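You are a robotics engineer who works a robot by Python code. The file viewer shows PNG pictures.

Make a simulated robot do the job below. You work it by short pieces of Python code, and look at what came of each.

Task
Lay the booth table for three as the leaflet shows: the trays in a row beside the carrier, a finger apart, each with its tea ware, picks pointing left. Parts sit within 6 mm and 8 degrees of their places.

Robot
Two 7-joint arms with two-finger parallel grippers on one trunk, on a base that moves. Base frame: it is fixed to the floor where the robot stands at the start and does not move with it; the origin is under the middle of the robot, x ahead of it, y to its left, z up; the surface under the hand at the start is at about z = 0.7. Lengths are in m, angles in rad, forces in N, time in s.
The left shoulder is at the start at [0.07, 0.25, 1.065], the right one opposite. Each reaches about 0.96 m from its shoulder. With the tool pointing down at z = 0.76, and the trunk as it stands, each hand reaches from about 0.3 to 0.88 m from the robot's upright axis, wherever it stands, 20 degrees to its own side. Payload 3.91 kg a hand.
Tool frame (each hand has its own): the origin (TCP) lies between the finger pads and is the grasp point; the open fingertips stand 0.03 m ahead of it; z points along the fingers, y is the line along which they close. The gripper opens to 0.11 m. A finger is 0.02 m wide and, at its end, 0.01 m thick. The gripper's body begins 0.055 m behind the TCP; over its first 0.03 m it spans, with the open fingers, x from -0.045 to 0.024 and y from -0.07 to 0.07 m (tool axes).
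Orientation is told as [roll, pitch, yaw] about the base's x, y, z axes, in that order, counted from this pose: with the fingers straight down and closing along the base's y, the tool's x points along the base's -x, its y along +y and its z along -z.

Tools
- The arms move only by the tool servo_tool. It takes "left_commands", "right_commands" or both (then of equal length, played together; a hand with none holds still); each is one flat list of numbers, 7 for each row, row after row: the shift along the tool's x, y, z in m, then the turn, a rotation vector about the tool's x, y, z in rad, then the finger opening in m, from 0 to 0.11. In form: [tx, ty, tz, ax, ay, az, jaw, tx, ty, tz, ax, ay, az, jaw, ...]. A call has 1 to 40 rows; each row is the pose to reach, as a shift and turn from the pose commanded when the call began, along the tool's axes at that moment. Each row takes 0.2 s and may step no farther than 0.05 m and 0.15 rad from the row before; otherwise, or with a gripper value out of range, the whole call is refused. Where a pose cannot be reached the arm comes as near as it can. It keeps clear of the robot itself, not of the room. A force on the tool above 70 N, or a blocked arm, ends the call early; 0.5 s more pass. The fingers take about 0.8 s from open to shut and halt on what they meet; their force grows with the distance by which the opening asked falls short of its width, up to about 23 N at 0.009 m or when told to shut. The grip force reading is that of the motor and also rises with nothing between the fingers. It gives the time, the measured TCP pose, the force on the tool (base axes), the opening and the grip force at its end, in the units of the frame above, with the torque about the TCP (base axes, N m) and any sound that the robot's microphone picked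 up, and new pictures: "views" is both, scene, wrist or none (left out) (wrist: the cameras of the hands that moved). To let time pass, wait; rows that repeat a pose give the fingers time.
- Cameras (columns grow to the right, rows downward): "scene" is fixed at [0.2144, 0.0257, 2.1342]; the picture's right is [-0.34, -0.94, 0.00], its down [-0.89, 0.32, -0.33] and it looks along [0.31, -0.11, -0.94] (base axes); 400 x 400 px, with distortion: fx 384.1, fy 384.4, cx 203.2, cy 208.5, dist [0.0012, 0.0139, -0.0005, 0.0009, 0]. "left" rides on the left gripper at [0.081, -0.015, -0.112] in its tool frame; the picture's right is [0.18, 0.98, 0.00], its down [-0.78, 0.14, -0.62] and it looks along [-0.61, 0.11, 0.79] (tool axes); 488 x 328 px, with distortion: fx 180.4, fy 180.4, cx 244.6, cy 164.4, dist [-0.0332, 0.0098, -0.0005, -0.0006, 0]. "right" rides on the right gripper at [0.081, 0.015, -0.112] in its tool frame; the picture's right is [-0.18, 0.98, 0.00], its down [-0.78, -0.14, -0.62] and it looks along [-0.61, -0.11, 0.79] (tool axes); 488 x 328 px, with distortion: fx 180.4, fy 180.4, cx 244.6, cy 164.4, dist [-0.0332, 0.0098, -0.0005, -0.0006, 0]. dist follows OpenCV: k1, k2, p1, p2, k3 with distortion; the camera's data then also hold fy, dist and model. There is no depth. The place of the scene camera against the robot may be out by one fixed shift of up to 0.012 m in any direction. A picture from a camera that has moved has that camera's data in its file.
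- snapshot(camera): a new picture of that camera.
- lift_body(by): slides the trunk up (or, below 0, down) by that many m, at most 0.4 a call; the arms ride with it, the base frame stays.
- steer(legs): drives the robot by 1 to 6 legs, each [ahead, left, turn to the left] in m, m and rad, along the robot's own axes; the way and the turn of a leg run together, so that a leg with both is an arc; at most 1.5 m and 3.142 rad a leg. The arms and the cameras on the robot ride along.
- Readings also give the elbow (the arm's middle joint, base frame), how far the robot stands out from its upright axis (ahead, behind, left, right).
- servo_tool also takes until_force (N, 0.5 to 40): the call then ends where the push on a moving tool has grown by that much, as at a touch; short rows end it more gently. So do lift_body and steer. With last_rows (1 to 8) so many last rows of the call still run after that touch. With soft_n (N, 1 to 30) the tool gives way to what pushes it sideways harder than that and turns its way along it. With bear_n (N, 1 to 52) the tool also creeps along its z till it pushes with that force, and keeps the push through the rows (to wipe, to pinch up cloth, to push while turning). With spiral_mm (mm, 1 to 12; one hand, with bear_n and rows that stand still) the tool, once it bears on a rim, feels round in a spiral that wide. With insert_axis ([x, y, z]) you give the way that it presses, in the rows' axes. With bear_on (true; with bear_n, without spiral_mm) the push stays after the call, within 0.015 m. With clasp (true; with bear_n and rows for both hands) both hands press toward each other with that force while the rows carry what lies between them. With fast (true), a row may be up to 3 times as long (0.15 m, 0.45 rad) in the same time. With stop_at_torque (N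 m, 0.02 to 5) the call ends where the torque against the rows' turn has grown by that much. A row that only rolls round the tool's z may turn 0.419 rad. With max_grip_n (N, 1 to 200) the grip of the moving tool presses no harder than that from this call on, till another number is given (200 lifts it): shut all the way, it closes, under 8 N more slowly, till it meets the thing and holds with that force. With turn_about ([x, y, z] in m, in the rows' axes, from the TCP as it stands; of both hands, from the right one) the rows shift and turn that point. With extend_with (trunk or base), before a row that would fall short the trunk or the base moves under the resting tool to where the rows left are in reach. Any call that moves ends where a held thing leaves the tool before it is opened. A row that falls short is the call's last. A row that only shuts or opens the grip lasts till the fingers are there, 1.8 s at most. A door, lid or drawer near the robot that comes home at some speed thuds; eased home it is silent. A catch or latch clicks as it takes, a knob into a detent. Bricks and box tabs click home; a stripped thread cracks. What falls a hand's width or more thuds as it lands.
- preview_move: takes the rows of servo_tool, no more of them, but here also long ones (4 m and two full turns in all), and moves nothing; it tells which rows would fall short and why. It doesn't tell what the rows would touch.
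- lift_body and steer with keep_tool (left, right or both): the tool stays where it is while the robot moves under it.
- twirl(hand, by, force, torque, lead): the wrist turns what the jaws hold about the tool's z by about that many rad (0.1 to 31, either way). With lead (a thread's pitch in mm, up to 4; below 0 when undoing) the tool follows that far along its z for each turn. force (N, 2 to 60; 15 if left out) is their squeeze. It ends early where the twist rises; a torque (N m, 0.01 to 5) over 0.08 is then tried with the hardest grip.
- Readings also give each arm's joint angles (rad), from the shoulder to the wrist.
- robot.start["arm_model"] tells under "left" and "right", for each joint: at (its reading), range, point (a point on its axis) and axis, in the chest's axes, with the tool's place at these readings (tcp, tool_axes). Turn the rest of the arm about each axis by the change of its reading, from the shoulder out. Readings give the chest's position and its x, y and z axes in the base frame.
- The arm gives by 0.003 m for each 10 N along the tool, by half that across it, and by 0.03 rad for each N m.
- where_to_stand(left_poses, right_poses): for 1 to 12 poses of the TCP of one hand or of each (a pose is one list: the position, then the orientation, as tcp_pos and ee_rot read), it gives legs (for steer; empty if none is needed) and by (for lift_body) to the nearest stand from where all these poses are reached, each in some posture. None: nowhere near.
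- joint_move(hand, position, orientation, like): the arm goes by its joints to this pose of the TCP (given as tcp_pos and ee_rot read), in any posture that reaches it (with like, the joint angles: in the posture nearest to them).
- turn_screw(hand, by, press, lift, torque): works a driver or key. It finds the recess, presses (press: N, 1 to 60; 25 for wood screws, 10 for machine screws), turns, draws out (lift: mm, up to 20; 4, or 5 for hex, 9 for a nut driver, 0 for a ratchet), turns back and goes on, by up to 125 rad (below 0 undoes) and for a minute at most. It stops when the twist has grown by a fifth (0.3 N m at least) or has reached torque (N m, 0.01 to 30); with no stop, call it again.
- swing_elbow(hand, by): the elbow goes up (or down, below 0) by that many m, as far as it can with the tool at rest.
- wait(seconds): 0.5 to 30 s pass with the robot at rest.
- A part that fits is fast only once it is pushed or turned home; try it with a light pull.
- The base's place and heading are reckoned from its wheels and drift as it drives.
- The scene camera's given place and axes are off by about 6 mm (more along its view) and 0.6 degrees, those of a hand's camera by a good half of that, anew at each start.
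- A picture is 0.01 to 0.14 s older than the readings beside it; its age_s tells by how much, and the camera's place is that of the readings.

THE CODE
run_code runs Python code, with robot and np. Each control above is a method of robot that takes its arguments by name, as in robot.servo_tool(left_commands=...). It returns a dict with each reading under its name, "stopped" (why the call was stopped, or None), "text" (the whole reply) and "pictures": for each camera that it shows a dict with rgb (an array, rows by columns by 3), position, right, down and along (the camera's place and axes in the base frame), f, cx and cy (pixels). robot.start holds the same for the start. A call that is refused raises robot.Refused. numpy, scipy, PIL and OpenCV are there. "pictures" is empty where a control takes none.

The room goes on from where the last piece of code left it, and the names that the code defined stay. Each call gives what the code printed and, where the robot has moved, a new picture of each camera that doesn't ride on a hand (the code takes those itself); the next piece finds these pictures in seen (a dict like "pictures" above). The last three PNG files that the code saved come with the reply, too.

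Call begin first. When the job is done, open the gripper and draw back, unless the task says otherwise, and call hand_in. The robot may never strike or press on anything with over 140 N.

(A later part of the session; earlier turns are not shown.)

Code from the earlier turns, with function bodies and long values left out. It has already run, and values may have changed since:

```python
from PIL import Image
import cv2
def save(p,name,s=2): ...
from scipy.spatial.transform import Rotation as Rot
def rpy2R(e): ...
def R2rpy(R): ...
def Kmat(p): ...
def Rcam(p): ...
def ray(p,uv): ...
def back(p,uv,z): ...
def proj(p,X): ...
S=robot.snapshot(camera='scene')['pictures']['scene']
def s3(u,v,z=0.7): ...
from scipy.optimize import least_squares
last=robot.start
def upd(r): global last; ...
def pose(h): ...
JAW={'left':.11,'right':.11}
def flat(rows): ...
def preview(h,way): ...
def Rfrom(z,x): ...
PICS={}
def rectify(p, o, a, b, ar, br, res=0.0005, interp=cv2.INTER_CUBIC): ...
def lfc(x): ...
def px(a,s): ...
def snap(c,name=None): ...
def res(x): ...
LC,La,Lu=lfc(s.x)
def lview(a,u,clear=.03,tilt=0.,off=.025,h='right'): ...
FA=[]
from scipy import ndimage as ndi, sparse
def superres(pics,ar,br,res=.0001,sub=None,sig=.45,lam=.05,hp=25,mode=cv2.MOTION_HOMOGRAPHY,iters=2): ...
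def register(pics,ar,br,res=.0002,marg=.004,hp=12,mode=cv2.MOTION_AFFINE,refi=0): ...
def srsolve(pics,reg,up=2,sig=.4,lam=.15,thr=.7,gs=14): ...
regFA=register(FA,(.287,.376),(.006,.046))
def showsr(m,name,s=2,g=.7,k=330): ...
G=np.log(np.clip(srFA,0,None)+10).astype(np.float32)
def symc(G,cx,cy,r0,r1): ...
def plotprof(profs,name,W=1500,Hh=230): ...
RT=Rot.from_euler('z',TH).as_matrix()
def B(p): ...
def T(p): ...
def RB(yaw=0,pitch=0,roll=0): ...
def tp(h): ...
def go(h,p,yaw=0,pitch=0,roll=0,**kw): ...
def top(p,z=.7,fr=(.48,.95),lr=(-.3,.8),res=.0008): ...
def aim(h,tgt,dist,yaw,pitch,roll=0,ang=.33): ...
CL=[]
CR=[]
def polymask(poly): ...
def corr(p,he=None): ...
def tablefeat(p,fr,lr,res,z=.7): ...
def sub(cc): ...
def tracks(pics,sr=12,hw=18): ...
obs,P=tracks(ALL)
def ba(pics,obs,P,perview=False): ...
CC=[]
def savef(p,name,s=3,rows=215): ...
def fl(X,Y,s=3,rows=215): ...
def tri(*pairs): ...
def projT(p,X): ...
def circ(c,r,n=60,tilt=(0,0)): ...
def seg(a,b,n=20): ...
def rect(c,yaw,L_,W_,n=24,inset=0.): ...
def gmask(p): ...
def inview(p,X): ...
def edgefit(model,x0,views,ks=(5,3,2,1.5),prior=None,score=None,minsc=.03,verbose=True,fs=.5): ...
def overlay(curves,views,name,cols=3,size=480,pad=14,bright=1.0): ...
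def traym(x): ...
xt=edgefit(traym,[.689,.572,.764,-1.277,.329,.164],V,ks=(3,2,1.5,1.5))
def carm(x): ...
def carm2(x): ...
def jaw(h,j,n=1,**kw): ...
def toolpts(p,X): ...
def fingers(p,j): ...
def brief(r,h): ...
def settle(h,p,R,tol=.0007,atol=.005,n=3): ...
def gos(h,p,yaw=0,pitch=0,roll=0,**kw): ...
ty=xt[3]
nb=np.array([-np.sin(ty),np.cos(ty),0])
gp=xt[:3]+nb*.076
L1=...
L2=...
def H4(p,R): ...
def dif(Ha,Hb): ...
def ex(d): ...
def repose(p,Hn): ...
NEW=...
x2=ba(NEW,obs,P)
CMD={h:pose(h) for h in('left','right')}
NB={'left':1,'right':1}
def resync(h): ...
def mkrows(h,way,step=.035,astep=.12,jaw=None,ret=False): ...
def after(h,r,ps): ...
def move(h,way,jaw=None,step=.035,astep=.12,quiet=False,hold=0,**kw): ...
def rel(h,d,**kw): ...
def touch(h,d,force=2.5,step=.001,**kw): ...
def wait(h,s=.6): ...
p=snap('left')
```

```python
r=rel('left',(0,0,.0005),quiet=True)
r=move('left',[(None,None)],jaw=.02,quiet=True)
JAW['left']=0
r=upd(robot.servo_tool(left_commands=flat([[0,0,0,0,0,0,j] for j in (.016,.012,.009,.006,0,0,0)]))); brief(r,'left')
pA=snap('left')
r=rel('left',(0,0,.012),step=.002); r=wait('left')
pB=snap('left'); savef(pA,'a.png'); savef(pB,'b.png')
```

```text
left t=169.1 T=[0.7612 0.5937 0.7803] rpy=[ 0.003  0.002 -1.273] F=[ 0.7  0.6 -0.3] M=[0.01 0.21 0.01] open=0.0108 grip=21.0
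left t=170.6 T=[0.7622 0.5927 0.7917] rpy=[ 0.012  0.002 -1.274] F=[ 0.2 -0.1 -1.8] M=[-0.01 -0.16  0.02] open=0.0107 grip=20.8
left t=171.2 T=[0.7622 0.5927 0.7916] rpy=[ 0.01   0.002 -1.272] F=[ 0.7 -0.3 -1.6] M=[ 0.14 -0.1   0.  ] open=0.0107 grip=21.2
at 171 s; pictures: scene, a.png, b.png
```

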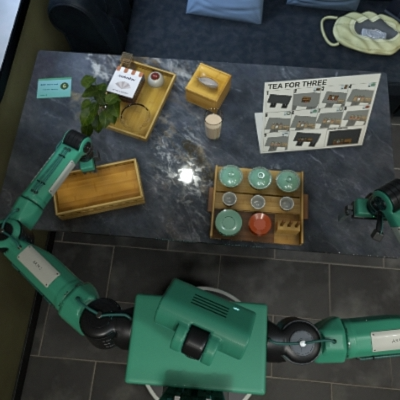

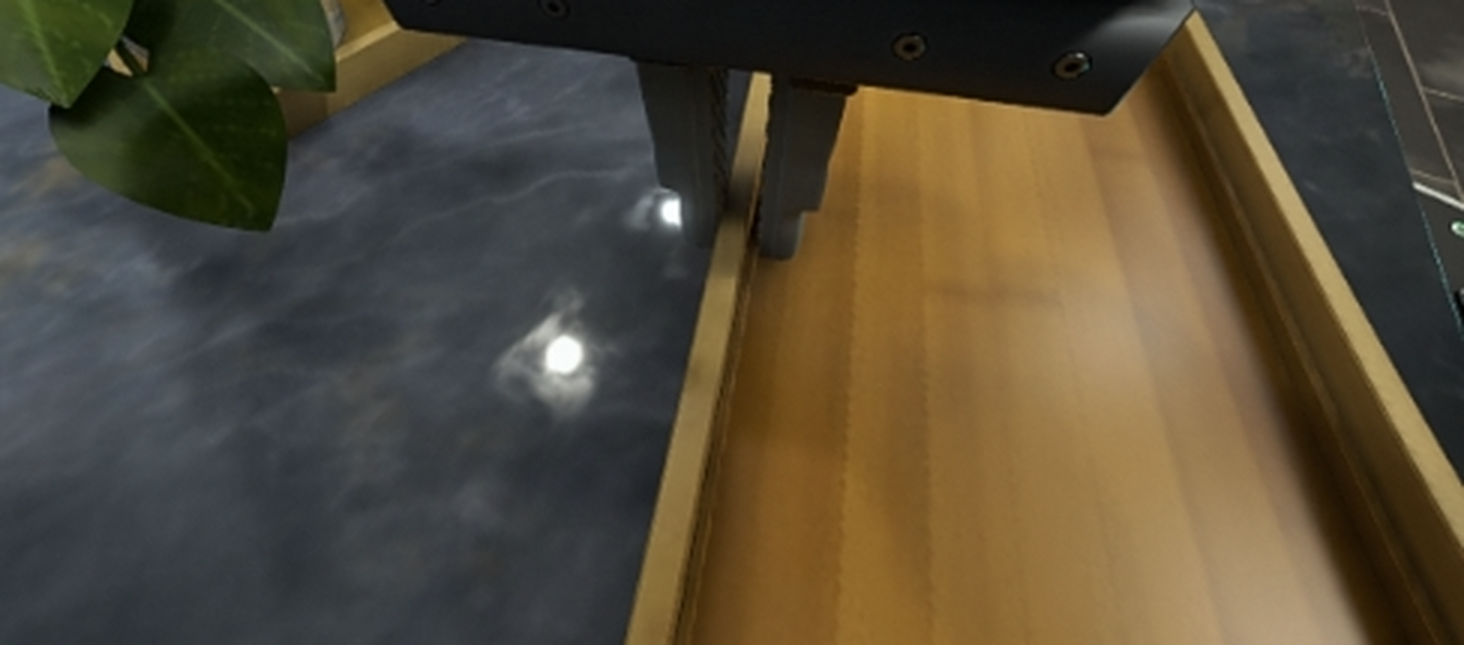

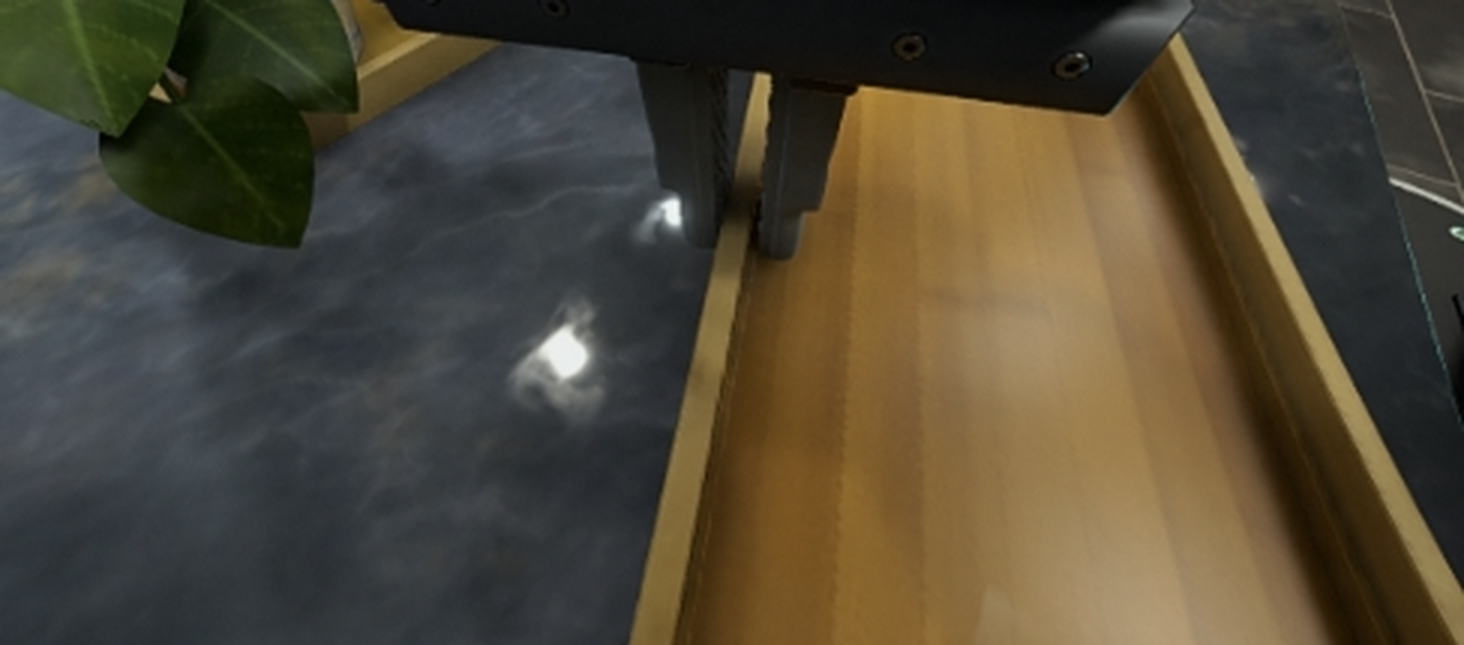

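```python
def fingermask(h,j):
    # mask for the gripper with opening j
    body={'left':[(0,820),(60,760),(205,560),(190,505),(228,455),(258,424),(285,424),(300,440),(392,452),(775,494),(900,505),(940,600),(1040,780),(1040,820)],
          'right':[(175,820),(175,750),(275,585),(270,560),(312,488),(448,472),(815,427),(945,414),(972,450),(968,515),(1110,700),(1050,820)]}[h]
    m=np.ones((328,488),np.uint8)*255; cv2.fillPoly(m,[np.round(np.array(body)/2.5).astype(np.int32)],0)
    p=(CL if h=='left' else CR)[0]
    for s_ in(1,-1):
        for (z0,z1,t,w) in((.031,.003,.0105,.0105),(.004,-.055,.016,.012)):
            pts=[(x_,s_*(j/2+y_),z_) for x_ in(-w,w) for y_ in(0,t) for z_ in(z0,z1)]
            u=projT(p,toolpts(p,pts)); cv2.fillConvexPoly(m,cv2.convexHull(np.round(u).astype(np.int32)),0)
    return cv2.erode(m,np.ones((5,5),np.uint8))
_snap=snap
def snap(c,name=None):
    p=_snap(c,name)
    if c!='scene': p['mask']=fingermask(c,last[c+'_opening']); p['open']=last[c+'_opening']
    return p
def tray6(x,inner=True):
    R=Rot.from_euler('xyz',x[3:6]).as_matrix()
    cs=rect((0,0,0),0,.330,.160,30)
    if inner: cs+=rect((0,0,0),0,.314,.144,30)
    return [c@R.T+x[:3] for c in cs]
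r=rel('left',(0,0,.02),step=.003); r=wait('left',1)
pB=snap('left'); savef(pB,'a.png')
x0=np.r_[xt[:2]+nb[:2]*.001,.766+.031-.004,.05,0,ty]
xh=edgefit(tray6,x0,[pB],ks=(4,3,2,1.5),prior=lambda x:(x-x0)/np.r_[.002,.002,.01,.1,.05,.05]*.3)
overlay(tray6(xh),[pB],'b.png',cols=1,size=1100)
```

```text
left t=173.1 T=[0.7619 0.5936 0.8126] rpy=[ 0.01   0.002 -1.274] F=[-0.2  0.1 -3.1] M=[ 0.02 -0.08 -0.02] open=0.0113 grip=21.5
left t=174.1 T=[0.7615 0.5936 0.8126] rpy=[ 0.006  0.002 -1.271] F=[ 0.4 -0.6 -2.6] M=[-0.   -0.11  0.05] open=0.0113 grip=22.4
fit [ 0.6891  0.5716  0.7999  0.1366  0.0147 -1.2747] n 37 med 0.15
at 174 s; pictures: scene, a.png, b.png
```

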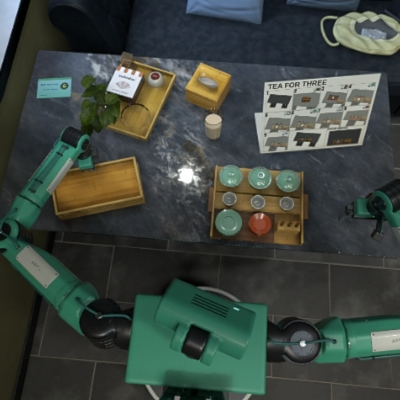

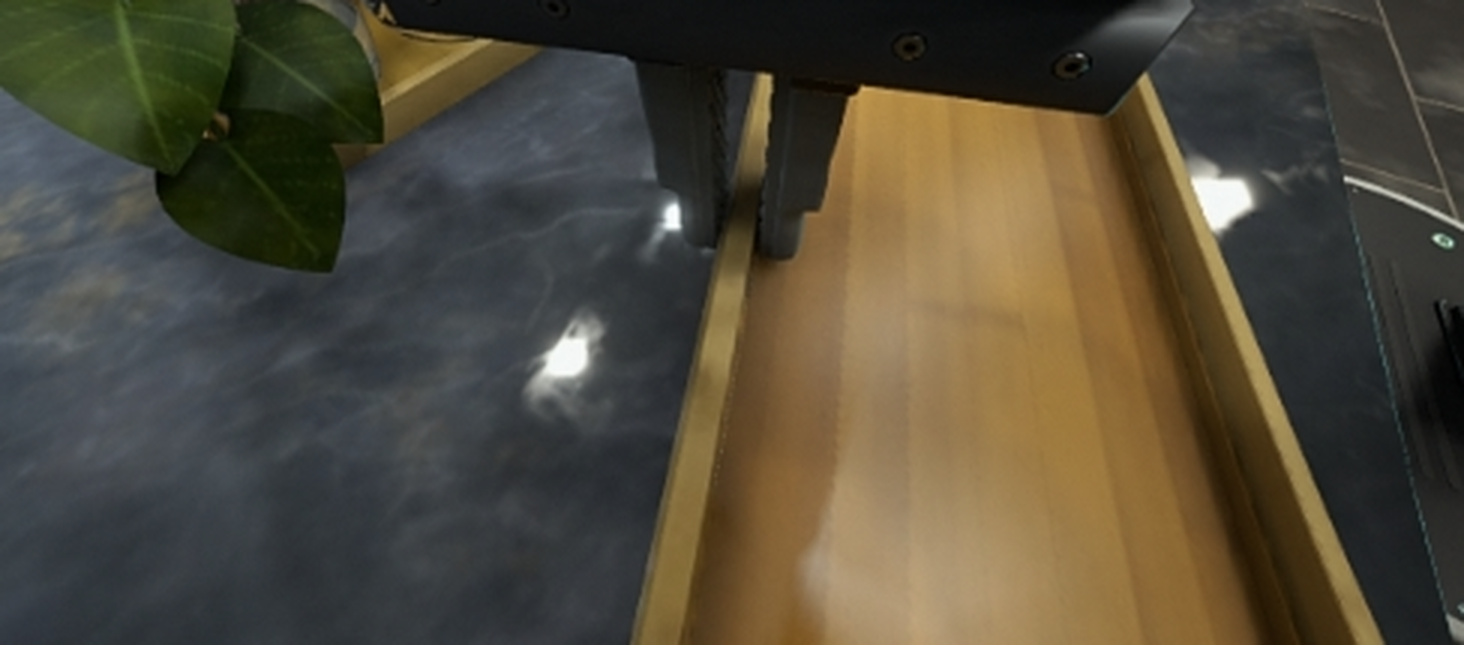

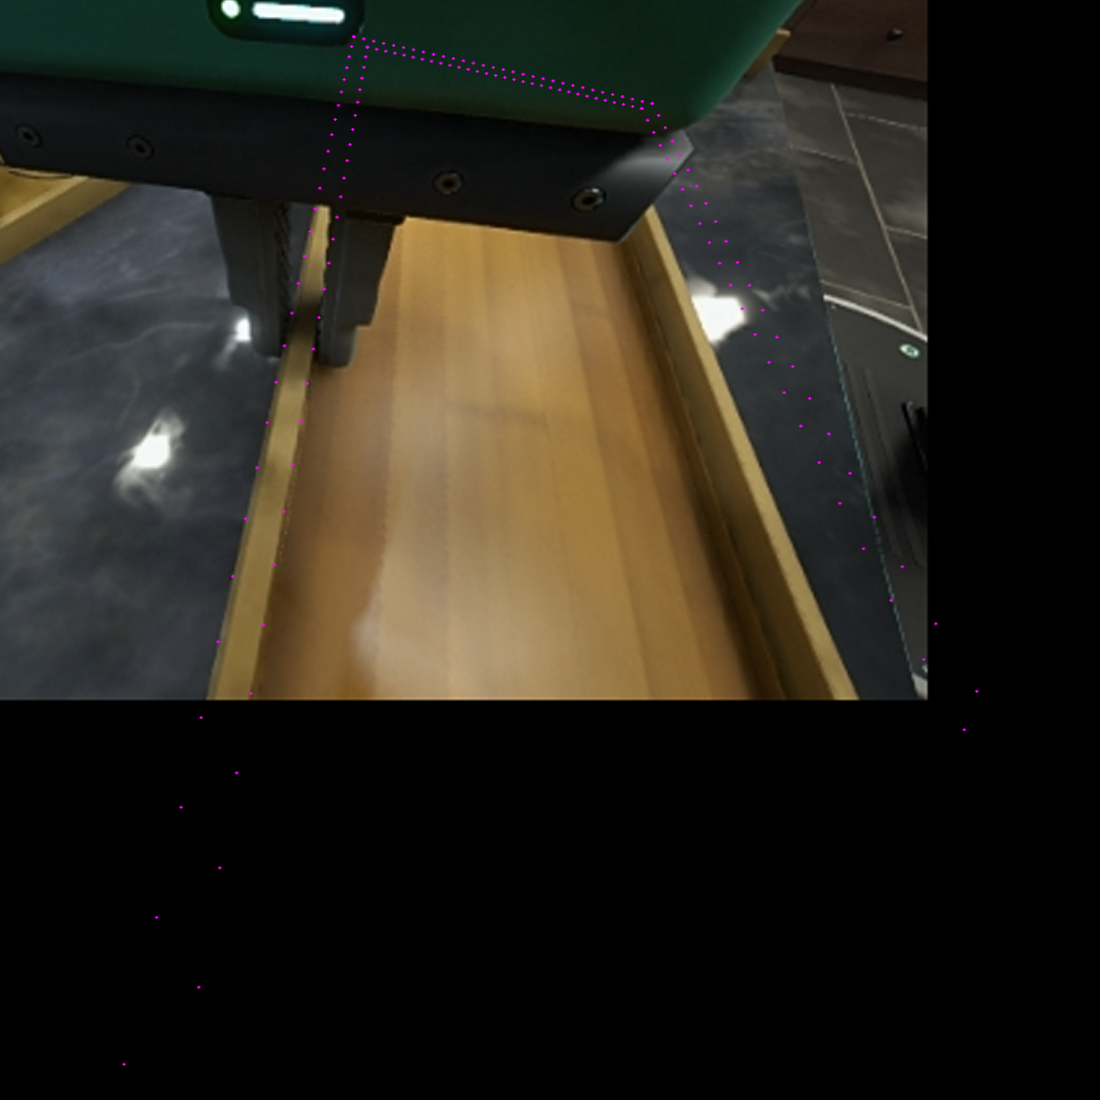

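```python
r=rel('left',(0,0,-.028),step=.002); 
r=touch('left',(0,0,-.008),force=4)
r=wait('left')
r=upd(robot.servo_tool(left_commands=flat([[0,0,0,0,0,0,j] for j in (.012,.018,.026,.034,.034)]))); JAW['left']=.034; brief(r,'left')
p=snap('left'); savef(p,'a.png')
r=rel('left',(0,0,.06))
r=jaw('left',.11)
TV=[]
for a in [((.69,.57,.766),.33,0,.1,0),((.69,.57,.766),.31,.3,-.1,0),((.69,.57,.766),.31,-.5,.2,0)]:
    r=move('left',[aim('left',*a)],hold=1); TV.append(snap('left'))
xt=edgefit(traym,xt,TV,ks=(3,2,1.5,1.5)); overlay(traym(xt),TV,'b.png',size=520)
```

```text
left t=177.1 T=[0.7618 0.5931 0.7848] rpy=[ 0.002  0.003 -1.274] F=[-0.7  1.1 -0.9] M=[-0.01  0.09 -0.04] open=0.0107 grip=20.8
left t=178.7 T=[0.7625 0.5933 0.7815] rpy=[ 0.001  0.003 -1.274] F=[-0.1  1.3 -0.5] M=[-0.1   0.08 -0.03] open=0.0107 grip=20.4 STOP:stopped in row 5 (left hand): the force on the tool changed by as much as was asked; the comman
left t=179.3 T=[0.7625 0.5933 0.7815] rpy=[ 0.001  0.003 -1.274] F=[0.4 1.3 0.4] M=[-0.05  0.12 -0.04] open=0.0107 grip=20.3
left t=180.8 T=[0.7628 0.5929 0.7818] rpy=[ 0.004  0.003 -1.274] F=[0.3 0.6 0.6] M=[ 0.01 -0.03 -0.02] open=0.0337 grip=0.1
left t=181.8 T=[0.7604 0.5942 0.8415] rpy=[ 0.004  0.003 -1.274] F=[-0.2 -0.7  0.4] M=[ 0.05 -0.01 -0.02] open=0.0337 grip=0.0
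left t=182.6 T=[0.7606 0.5934 0.8412] rpy=[ 0.002  0.004 -1.274] F=[ 0.1  0.2 -0.5] M=[ 0.01 -0.02  0.01] open=0.1101 grip=0.0
left t=185.3 T=[0.6847 0.5844 0.9673] rpy=[-0.     0.097  0.006] F=[ 0.1  0.4 -0.5] M=[ 0.   -0.01  0.01] open=0.1101 grip=0.0
left t=187.1 T=[0.6504 0.5745 0.9449] rpy=[-0.001 -0.099  0.299] F=[-0.4  0.8 -0.3] M=[0. 0. 0.] open=0.1101 grip=0.0
left t=189.1 T=[0.7117 0.5762 0.9468] rpy=[ 0.     0.199 -0.5  ] F=[ 0.4 -0.2 -0.1] M=[ 0.04 -0.01 -0.01] open=0.1101 grip=0.0
fit [ 0.6897  0.5727  0.763  -1.2717  0.3302  0.1617] n 235 med 0.22
at 189 s; pictures: scene, a.png, b.png
```

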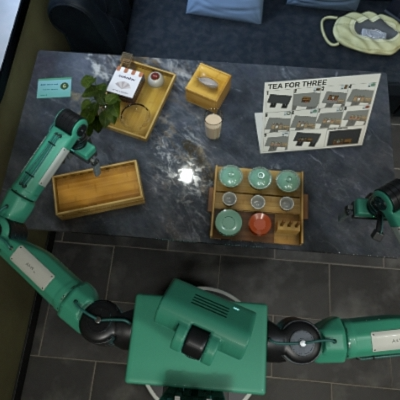

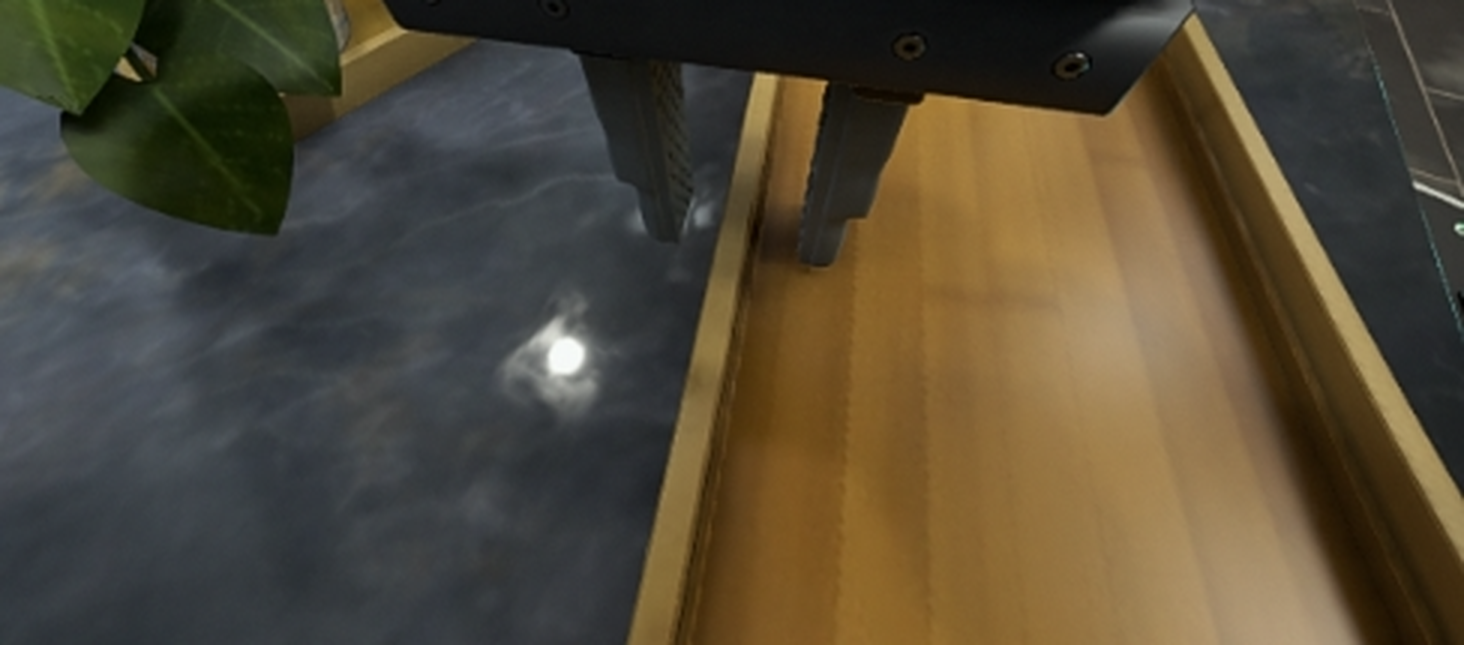

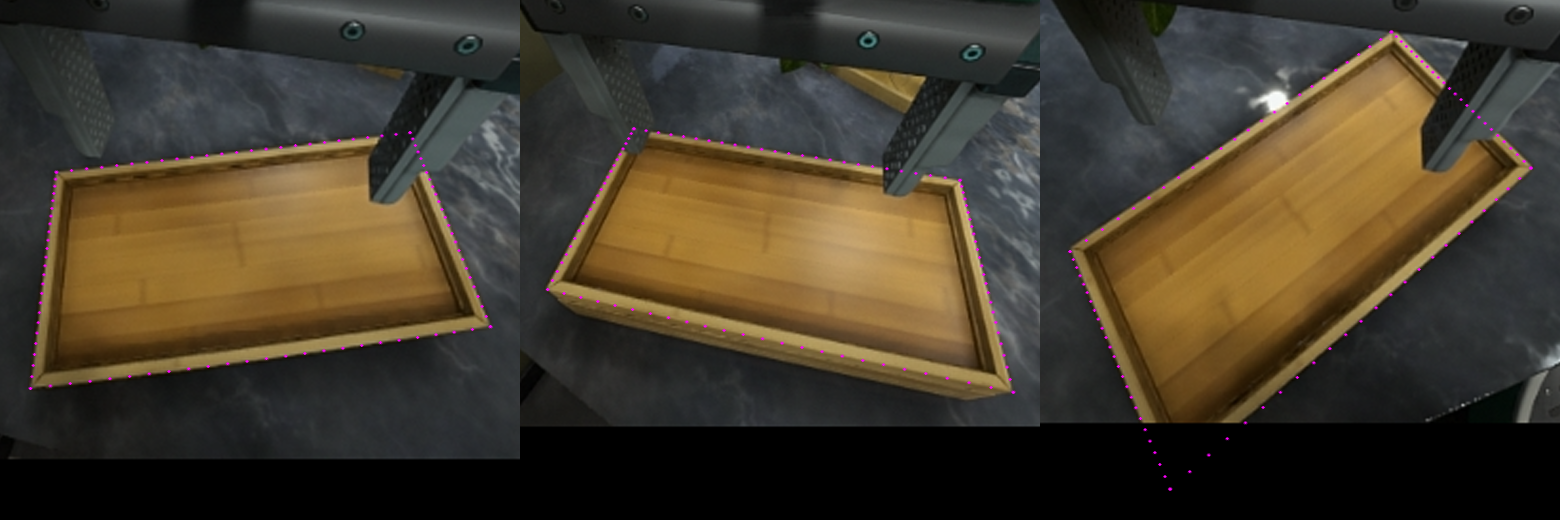

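```python
V=CL+CR+TV
xe=edgefit(lambda x:[seg((x[0]+x[1]*(-.5-.3),-.5,.6995),(x[0]+x[1]*(.9-.3),.9,.6995),120)],[.522,0],V,ks=(4,2,1.5))
def bk(p,uv_,z): return T(back(corr(p),uv_,z))
print('table left edge',bk(CL[0],px([(1220,385),(985,610)],2.5),.7),bk(CL[-1],px([(1172,0),(935,590)],2.5),.7))
print('skirting',bk(CL[0],px([(1008,0),(958,100)],2.5),0))
print('table right',bk(CR[0],px([(155,172),(355,470)],2.5),.7))
Sx=robot.snapshot(camera='scene')['pictures']['scene']
K=[c[0] for c in traym(xt)]
Ks=[c[0] for c in rect((.6841,-.0473,.7395),0,.288,.344)]
W3=np.array([K[0],K[1],K[2],K[3]]+Ks); print(W3)
print((proj(S,W3@RT.T)+.5)*3-.5)
```

```text
fit [ 0.5217 -0.0003] n 1014 med 0.38
table left edge [[0.6919 0.9805 0.7   ]
 [1.0853 0.9736 0.7   ]] [[0.5635 0.9719 0.7   ]
 [1.1999 0.9835 0.7   ]]
skirting [[0.2402 1.0194 0.    ]
 [0.3981 1.0157 0.    ]]
table right [[ 0.5219 -0.5823  0.7   ]
 [ 0.8668 -0.5661  0.7   ]]
[[ 0.8156  0.4388  0.763 ]
 [ 0.6611  0.3911  0.763 ]
 [ 0.5638  0.7067  0.763 ]
 [ 0.7184  0.7543  0.763 ]
 [ 0.8281  0.1247  0.7395]
 [ 0.8281 -0.2193  0.7395]
 [ 0.5401 -0.2193  0.7395]
 [ 0.5401  0.1247  0.7395]]
[[401.8196 500.7937]
 [421.9759 614.058 ]
 [160.1868 667.9512]
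 [148.8653 550.9931]
 [640.9083 517.3768]
 [901.3375 536.556 ]
 [901.8366 749.9426]
 [624.189  728.0051]]
at 189 s; pictures: none, as the robot has not moved
```

```python
ml=lambda x:[seg((.53,x[0],.6995),(1.2,x[0]+x[1],.6995),80)]
xl=edgefit(ml,[.975,0],CL+TV,ks=(3,2,1.5))
mr=lambda x:[seg((.53,x[0],.6995),(.9,x[0]+x[1],.6995),60)]
xr=edgefit(mr,[-.578,0],CR[:3]+CC[:2],ks=(3,2,1.5))
overlay(ml(xl),[CL[0],CL[-1],TV[0]],'a.png',size=520,bright=2)
# table rectangle in the plan, over all close pictures
out=[]
for p in FA[:30]:
    im=rectify(p,LC[0],La,Lu,(.26,.41),(0,.09),.0001).astype(np.float32); g=np.log(im.mean(2)+10)
    pr=ndi.gaussian_filter1d(g[560:620].mean(0),2,order=1); xa=pr[:250].argmin(); xb=1300+pr[1300:].argmax()
    rb=np.log(im[...,0]+10)-np.log(im[...,2]+10); pr=ndi.gaussian_filter1d(rb[570:620].mean(0),2,order=1)
    out.append((xa,xb,780+pr[780:840].argmax(),1060+pr[1060:1120].argmin()))
out=np.array(out); print(np.median(out,0),out.std(0))
from scipy.optimize import least_squares
uvS=px([(410,481),(432,590),(172,645),(157,530),(648,496),(910,515),(910,732),(630,712)],3)
def scam(d):
    q=dict(S); q['position']=S['position']+d[:3]; Rn=Rcam(S).T@Rot.from_rotvec(d[3:]).as_matrix(); q['right'],q['down'],q['along']=Rn.T; return q
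s=least_squares(lambda d:np.r_[(proj(scam(d),W3@RT.T)-uvS).ravel(),d/np.r_[[.015]*3,[.012]*3]*.5],np.zeros(6)); print(s.x,s.fun); SD=s.x; SC=scam(SD)
def sk(u,v,z): return T(back(SC,px([u,v],3),z))
print(sk(0,678,.7),sk(118,152,.7),sk(1150,768,.7),sk(1160,218,.7),'glass',sk(640,400,.7),'leaf',sk(260,413,.82))
```

```text
fit [ 0.9741 -0.0038] n 436 med 0.26
fit [-0.587 -0.007] n 147 med 0.53
[ 114.5 1380.5  795.  1086.5] [7.6015 7.0493 6.7771 6.3767]
[-0.0038 -0.0022 -0.0004 -0.0156 -0.0091 -0.0035] [ 0.0692 -0.3551 -0.6232  1.0717 -0.7449  0.3335  0.4338 -0.1829  0.4328  0.3889  0.1944  0.6924 -0.2354 -0.4304  0.5313 -1.4489 -0.1282 -0.074  -0.0125
 -0.6506 -0.3788 -0.145 ]
[0.5197 0.945  0.7   ] [1.3517 0.976  0.7   ] [ 0.528  -0.5283  0.7   ] [ 1.3578 -0.5905  0.7   ] glass [0.994  0.1496 0.7   ] leaf [0.8668 0.6311 0.82  ]
at 189 s; pictures: a.png
```

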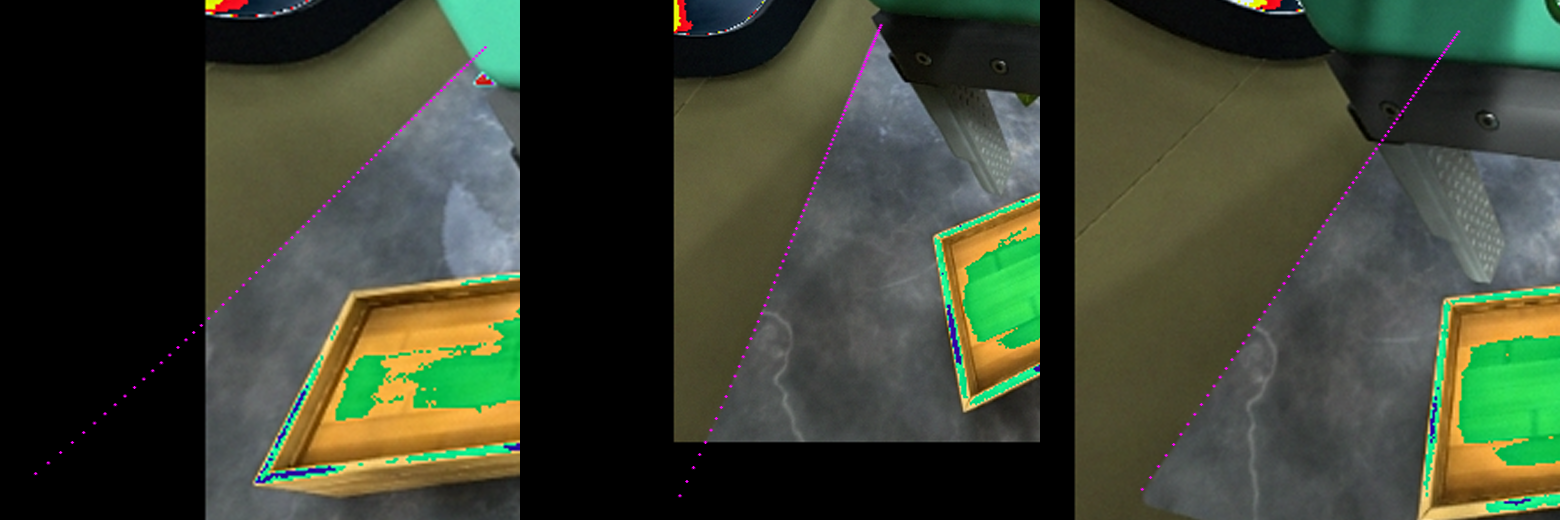

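```python
def alignedwide(pics,reg,xs,ys,up=2):
    gx,gy=np.meshgrid((xs+.5)/up-.5,(ys+.5)/up-.5); out=[]
    for p,M_ in zip(pics,reg['Ms']):
        x=M_[0,0]*gx+M_[0,1]*gy+M_[0,2]; y=M_[1,0]*gx+M_[1,1]*gy+M_[1,2]
        X=LC[0]+(reg['A'][0]+(x+.5)*reg['res'])[...,None]*La+(reg['B'][1]-(y+.5)*reg['res'])[...,None]*Lu
        u=proj(p,X.reshape(-1,3)).reshape(*gx.shape,2).astype(np.float32)
        out.append(cv2.remap(p['rgb'].astype(np.float32),u[...,0],u[...,1],cv2.INTER_CUBIC))
    return np.array(out)
xs=np.arange(-290,1260,2.);ys=np.arange(-420,400,2.)
Wd=np.median(alignedwide(FA,regFA,xs,ys),0)
Image.fromarray(np.clip((np.clip(Wd,0,None)/255)**.7*300,0,255).astype(np.uint8)).resize((1550,820),Image.BICUBIC).save('a.png')
g=Wd.mean(2)
def half(pr,co,i0,i1):
    a,b=pr[i0:i0+3].mean(),pr[i1-3:i1].mean(); seg_=pr[i0:i1]; t=(a+b)/2; k=np.where(np.diff(np.sign(seg_-t)))[0][0]
    return co[i0+k]+(t-seg_[k])/(seg_[k+1]-seg_[k])*2
ix=lambda x:int((x-xs[0])/2); iy=lambda y:int((y-ys[0])/2)
for y in(-300,-100,100,200,300):
    pr=g[iy(y-20):iy(y+20)].mean(0); a,b=half(pr,xs,ix(-185),ix(-125)),half(pr,xs,ix(1085),ix(1145)); print('y',y,a,b,b-a)
for x in(-100,150,400,700,1050):
    pr=g[:,ix(x-30):ix(x+30)].mean(1); a,b=half(pr,ys,iy(-365),iy(-315)),half(pr,ys,iy(320),iy(356)); print('x',x,a,b,b-a)
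V=CC+CR[:3]+CL[:2]
cm=lambda x:[circ(x[:3],x[3],60)]
xs_=edgefit(cm,[.592,.065,.757,.05],V,ks=(5,3,2,1.5))
xd_=edgefit(cm,[.595,-.052,.757,.04],V,ks=(5,3,2,1.5))
overlay(cm(xs_)+cm(xd_),CC,'b.png',size=520)
```

```text
y -300 -157.1844903230667 1114.9685381054878 1272.1530284285545
y -100 -157.91946127265692 1114.1501483619213 1272.0696096345782
y 100 -159.24216294288635 1112.8937141895294 1272.1358771324158
y 200 -159.54742711782455 1112.3586782217026 1271.9061053395271
y 300 -159.92585430294275 1111.8123199939728 1271.7381742969155
x -100 -341.2010106444359 335.1900111436844 676.3910217881203
x 150 -340.17628026008606 335.8672993183136 676.0435795783997
x 400 -339.16520404815674 335.8682544231415 675.0334584712982
x 700 -338.5859031677246 335.57462453842163 674.1605277061462
x 1050 -338.4254891872406 336.0872900336981 674.5127792209387
fit [0.5955 0.0599 0.7503 0.05  ] n 523 med 0.38
fit [ 0.6003 -0.0579  0.7466  0.0418] n 516 med 0.34
at 189 s; pictures: a.png, b.png
```

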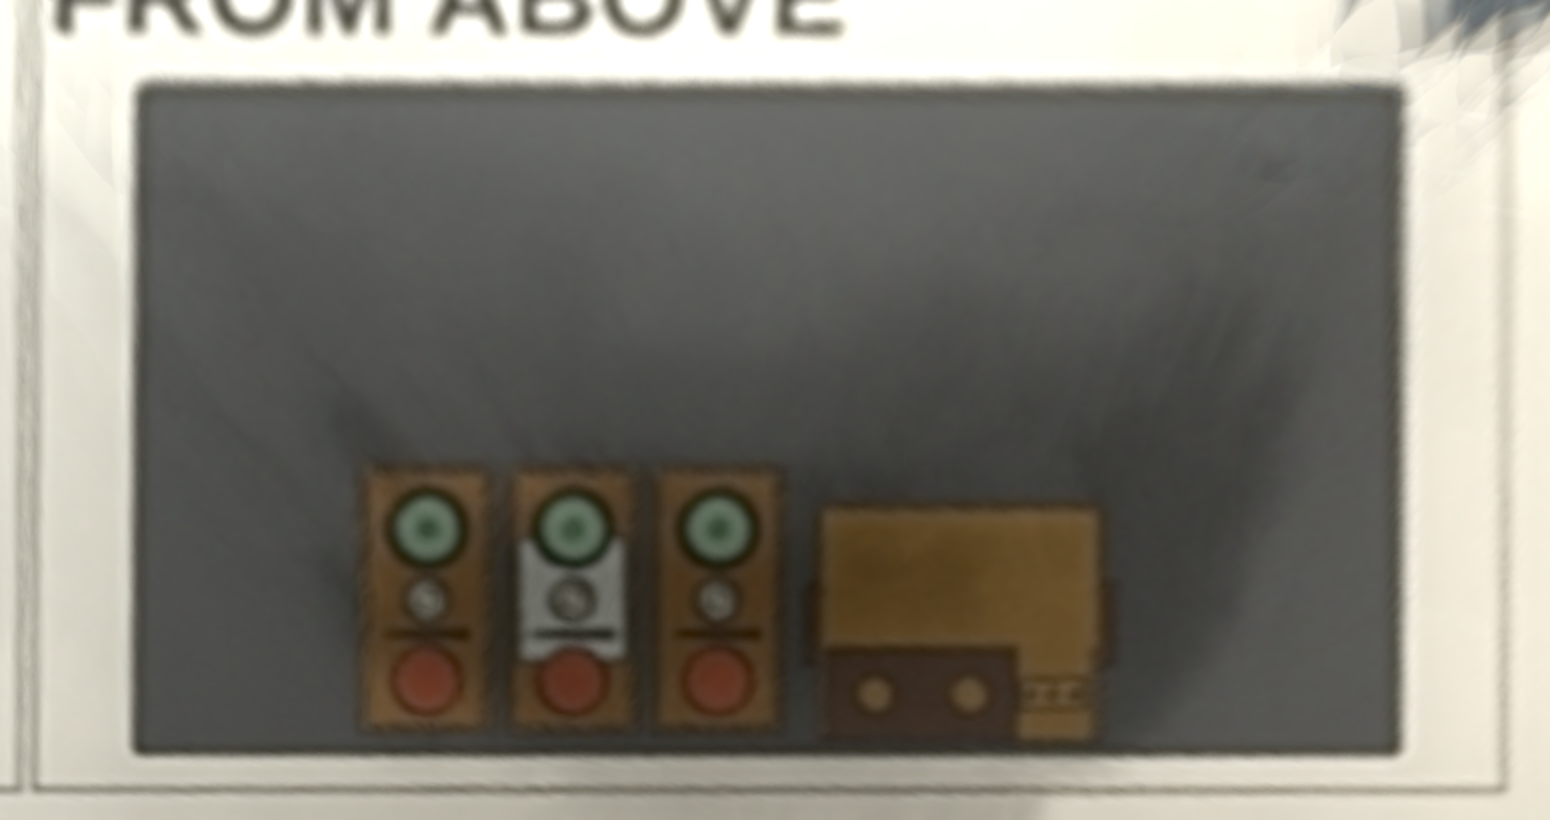

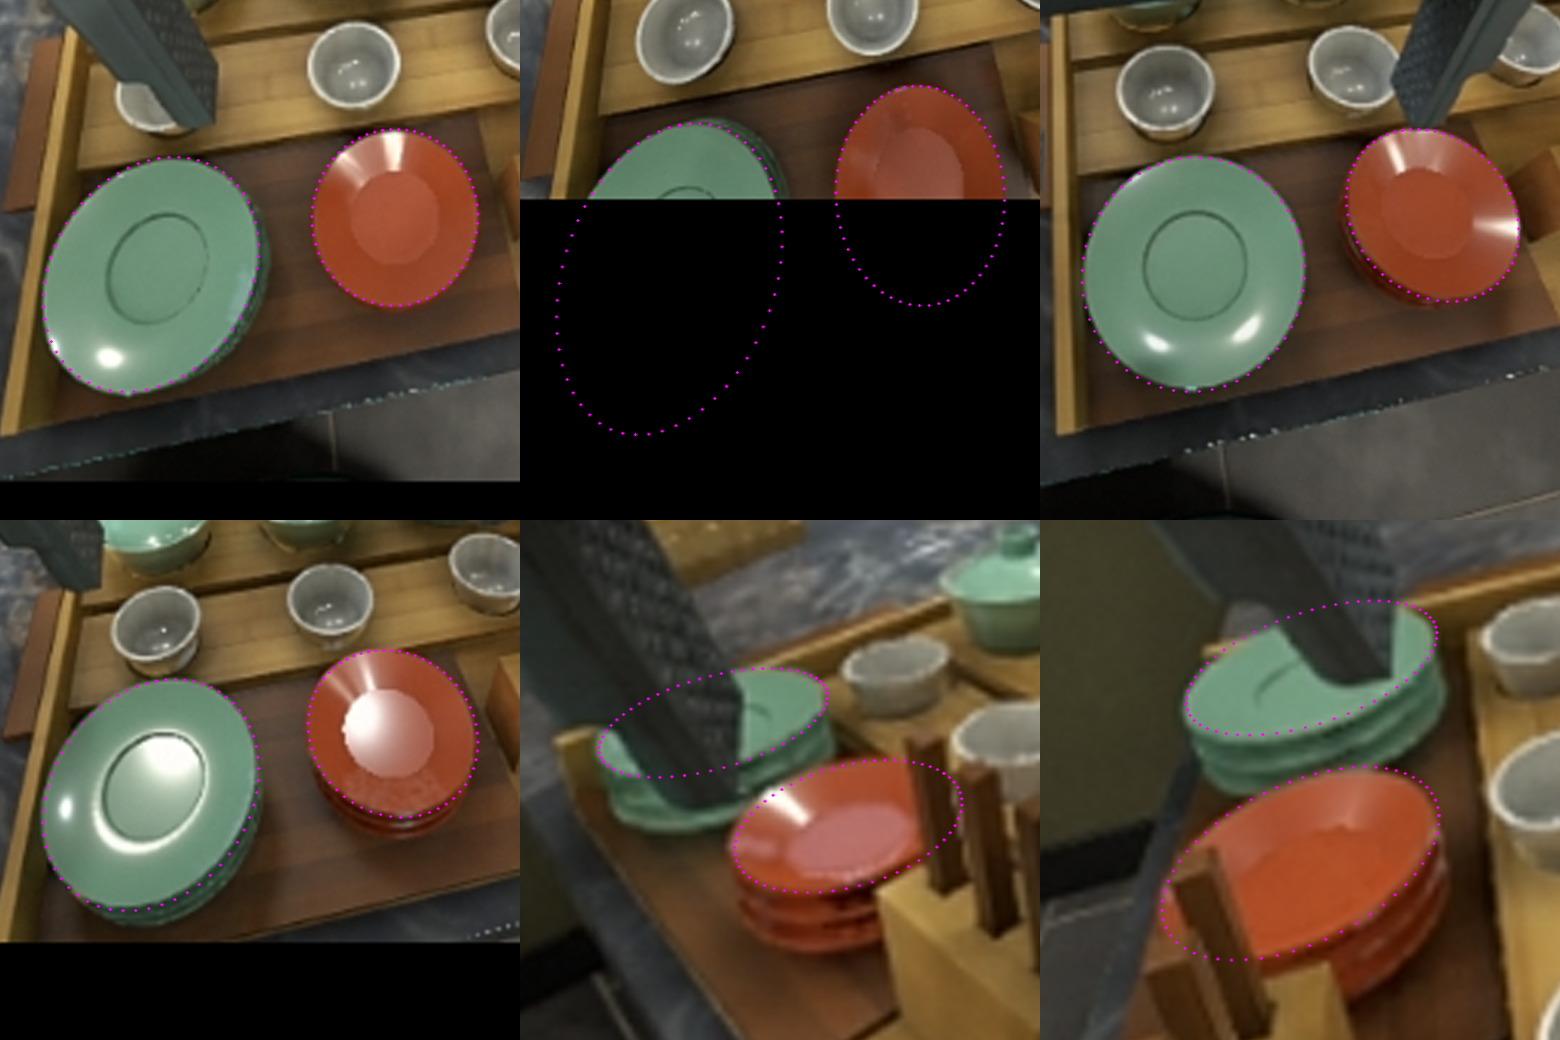

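```python
Rw=RT.T.copy(); tw=np.zeros(3)
def toT(p):
    p['position']=Rw@np.asarray(p['position'])+tw
    for k in('right','down','along'): p[k]=Rw@np.asarray(p[k])
    return p
for p in CL+CR+CC+TV+[SC]:
    toT(p)
    if 'tcp' in p: p['tcp']=Rw@p['tcp']; p['Rt']=Rw@p['Rt']
CMD={h:(Rw@CMD[h][0],Rw@CMD[h][1]) for h in CMD}
RT=np.eye(3)
def pose(h): return Rw@np.array(last[h+'_tcp_pos'],float)+tw,Rw@rpy2R(last[h+'_ee_rot'])
def force(h,r=None): return Rw@np.array((r or last)[h+'_contact_force'])
def brief(r,h):
    p,e=tp(h)
    s=f"{h} t={r['time']} T={p} rpy={e.round(3)} F={force(h,r).round(1)} M={(Rw@np.array(r[h+'_wrist_torque'])).round(2)} open={r[h+'_opening']} grip={r[h+'_finger_force']}"
    if r.get('stopped'): s+=' STOP:'+str(r['stopped'])[:95]
    known=('time','left_','right_','trunk travel','robot x','stands out','chest','left joints allow','right joints allow','stopped in row')
    ex_=[l for l in r['text'].split('\n') if l.strip() and not l.startswith(known)]
    if ex_: s+=' | '+' ; '.join(ex_)
    print(s)
def snap(c,name=None):
    p=toT(robot.snapshot(camera=c)['pictures'][c])
    if c!='scene':
        p['tcp'],p['Rt']=pose(c); p['hand']=c; p['mask']=fingermask(c,last[c+'_opening']); p['open']=last[c+'_opening']
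    if name: PICS[name]=p
    return p
def elbow(h): return Rw@np.array(last[h+'_elbow'])+tw
ER=[];EL=[]
for a in [((.66,-.50,.7),.38,0,.1,0),((.66,-.54,.7),.36,0,.1,0),((.70,-.44,.7),.40,0,.1,0),((.66,-.36,.7),.42,0,.1,0)]:
    r=move('right',[aim('right',*a)],hold=1); ER.append(snap('right'))
r=go('right',(.56,-.3,1.02),quiet=True)
for a in [((.68,.70,.7),.38,0,.1,0),((.68,.76,.7),.36,-.3,.1,0),((.68,.74,.7),.38,-.6,.1,0)]:
    r=move('left',[aim('left',*a)],hold=1); EL.append(snap('left')); print(elbow('left'))
r=go('left',(.6,.55,1.0),quiet=True)
ml=lambda x:[seg((.54,x[0],.6995),(.9,x[0],.6995),60)]
for p in EL: edgefit(ml,[.974],[p],ks=(3,2,1.5))
for p in ER: edgefit(ml,[-.59],[p],ks=(5,2,1.5))
def flipc(A,c0):
    xs_=np.arange(A.shape[1]); 
    def f(c,r0,r1):
        d=np.arange(r0,r1,.5); return np.concatenate([ (lambda a,b:(a-a.mean())-(b-b.mean()))(np.interp(c+d,xs_,A[k]),np.interp(c-d,xs_,A[k])) for k in range(len(A))])
    return lambda r0,r1:least_squares(lambda c:f(c[0],r0,r1),[c0],diff_step=1e-3).x[0]
print('carrier x',flipc(G[100:150].mean(0).T,669)(125,165),flipc(G[170:220].mean(0).T,669)(125,170))
print('trays x',[flipc(G[60:300].mean(0).T,c)(45,70) for c in(135.5,281,427)])
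print('trays y',[flipc(G[:,c-45:c+45].mean(1).T,178.8)(120,142) for c in(136,281,427)])
```

```text
right t=191.5 T=[ 0.646  -0.5133  0.9525] rpy=[ 0.004  0.1   -0.001] F=[-0.8  0.3  0. ] M=[0.02 0.03 0.01] open=0.1099 grip=0.1
right t=192.2 T=[ 0.6485 -0.5553  0.9297] rpy=[ 0.005  0.102 -0.001] F=[-0.1 -0.5 -0.1] M=[-0.02  0.01 -0.02] open=0.1099 grip=0.0
right t=193.6 T=[ 0.6762 -0.4551  0.9702] rpy=[-0.007  0.103 -0.004] F=[-0.3  0.4 -0.5] M=[ 0.02  0.06 -0.04] open=0.1099 grip=0.0
right t=194.7 T=[ 0.6342 -0.3743  0.9891] rpy=[-0.002  0.1   -0.003] F=[-0.4  0.   0.6] M=[-0.02 -0.03  0.  ] open=0.1099 grip=0.1
left t=197.7 T=[0.6617 0.7146 0.9507] rpy=[-0.001  0.099 -0.002] F=[ 0.1 -0.7  1.1] M=[0.01 0.03 0.01] open=0.1101 grip=0.1
[0.3183 0.7596 1.0723]
left t=198.9 T=[0.6719 0.7797 0.9311] rpy=[ 0.002  0.098 -0.302] F=[-0.6  0.5  0. ] M=[-0.    0.03 -0.01] open=0.1101 grip=0.0
[0.3207 0.7566 1.0675]
left t=199.9 T=[0.6747 0.7626 0.9492] rpy=[-0.001  0.101 -0.602] F=[-0.1  0.5  1.1] M=[-0.01 -0.    0.06] open=0.1101 grip=0.0
[0.3234 0.7559 1.0694]
fit [0.9739] n 40 med 0.13
fit [0.9742] n 44 med 0.12
fit [0.9735] n 47 med 0.11
fit [-0.5932] n 52 med 0.19
fit [-0.5938] n 48 med 0.27
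fit [-0.5939] n 60 med 0.14
fit [-0.5947] n 34 med 0.25
carrier x 669.190149905758 668.7853135050556
trays x [np.float64(135.29457449514547), np.float64(281.1518484449241), np.float64(426.7865554093872)]
trays y [np.float64(178.30499142475932), np.float64(178.64124694146983), np.float64(178.26923603307398)]
at 202 s; pictures: scene
```

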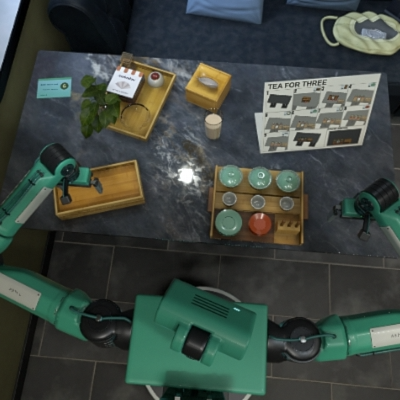

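```python
TF=.7135; TL=[.2515,.4315,.6115]
r=go('left',(.72,.62,.93),0,-.5,hold=1); pa=snap('left')
r=go('left',(.76,.74,.93),-.7,-.5,hold=1); pb=snap('left')
savef(pa,'a.png');savef(pb,'b.png')
r=go('left',(.6,.55,1.0),quiet=True)
```

```text
left t=203.3 T=[0.723  0.6206 0.9314] rpy=[-0.003 -0.495  0.003] F=[ 0.3 -0.3 -0.5] M=[-0.   -0.02 -0.01] open=0.1101 grip=0.0
left t=205.8 T=[0.76   0.738  0.9295] rpy=[-0.003 -0.502 -0.697] F=[-0.4  0.   0.5] M=[-0.   -0.02  0.01] open=0.1101 grip=0.0
at 208 s; pictures: scene, a.png, b.png
```

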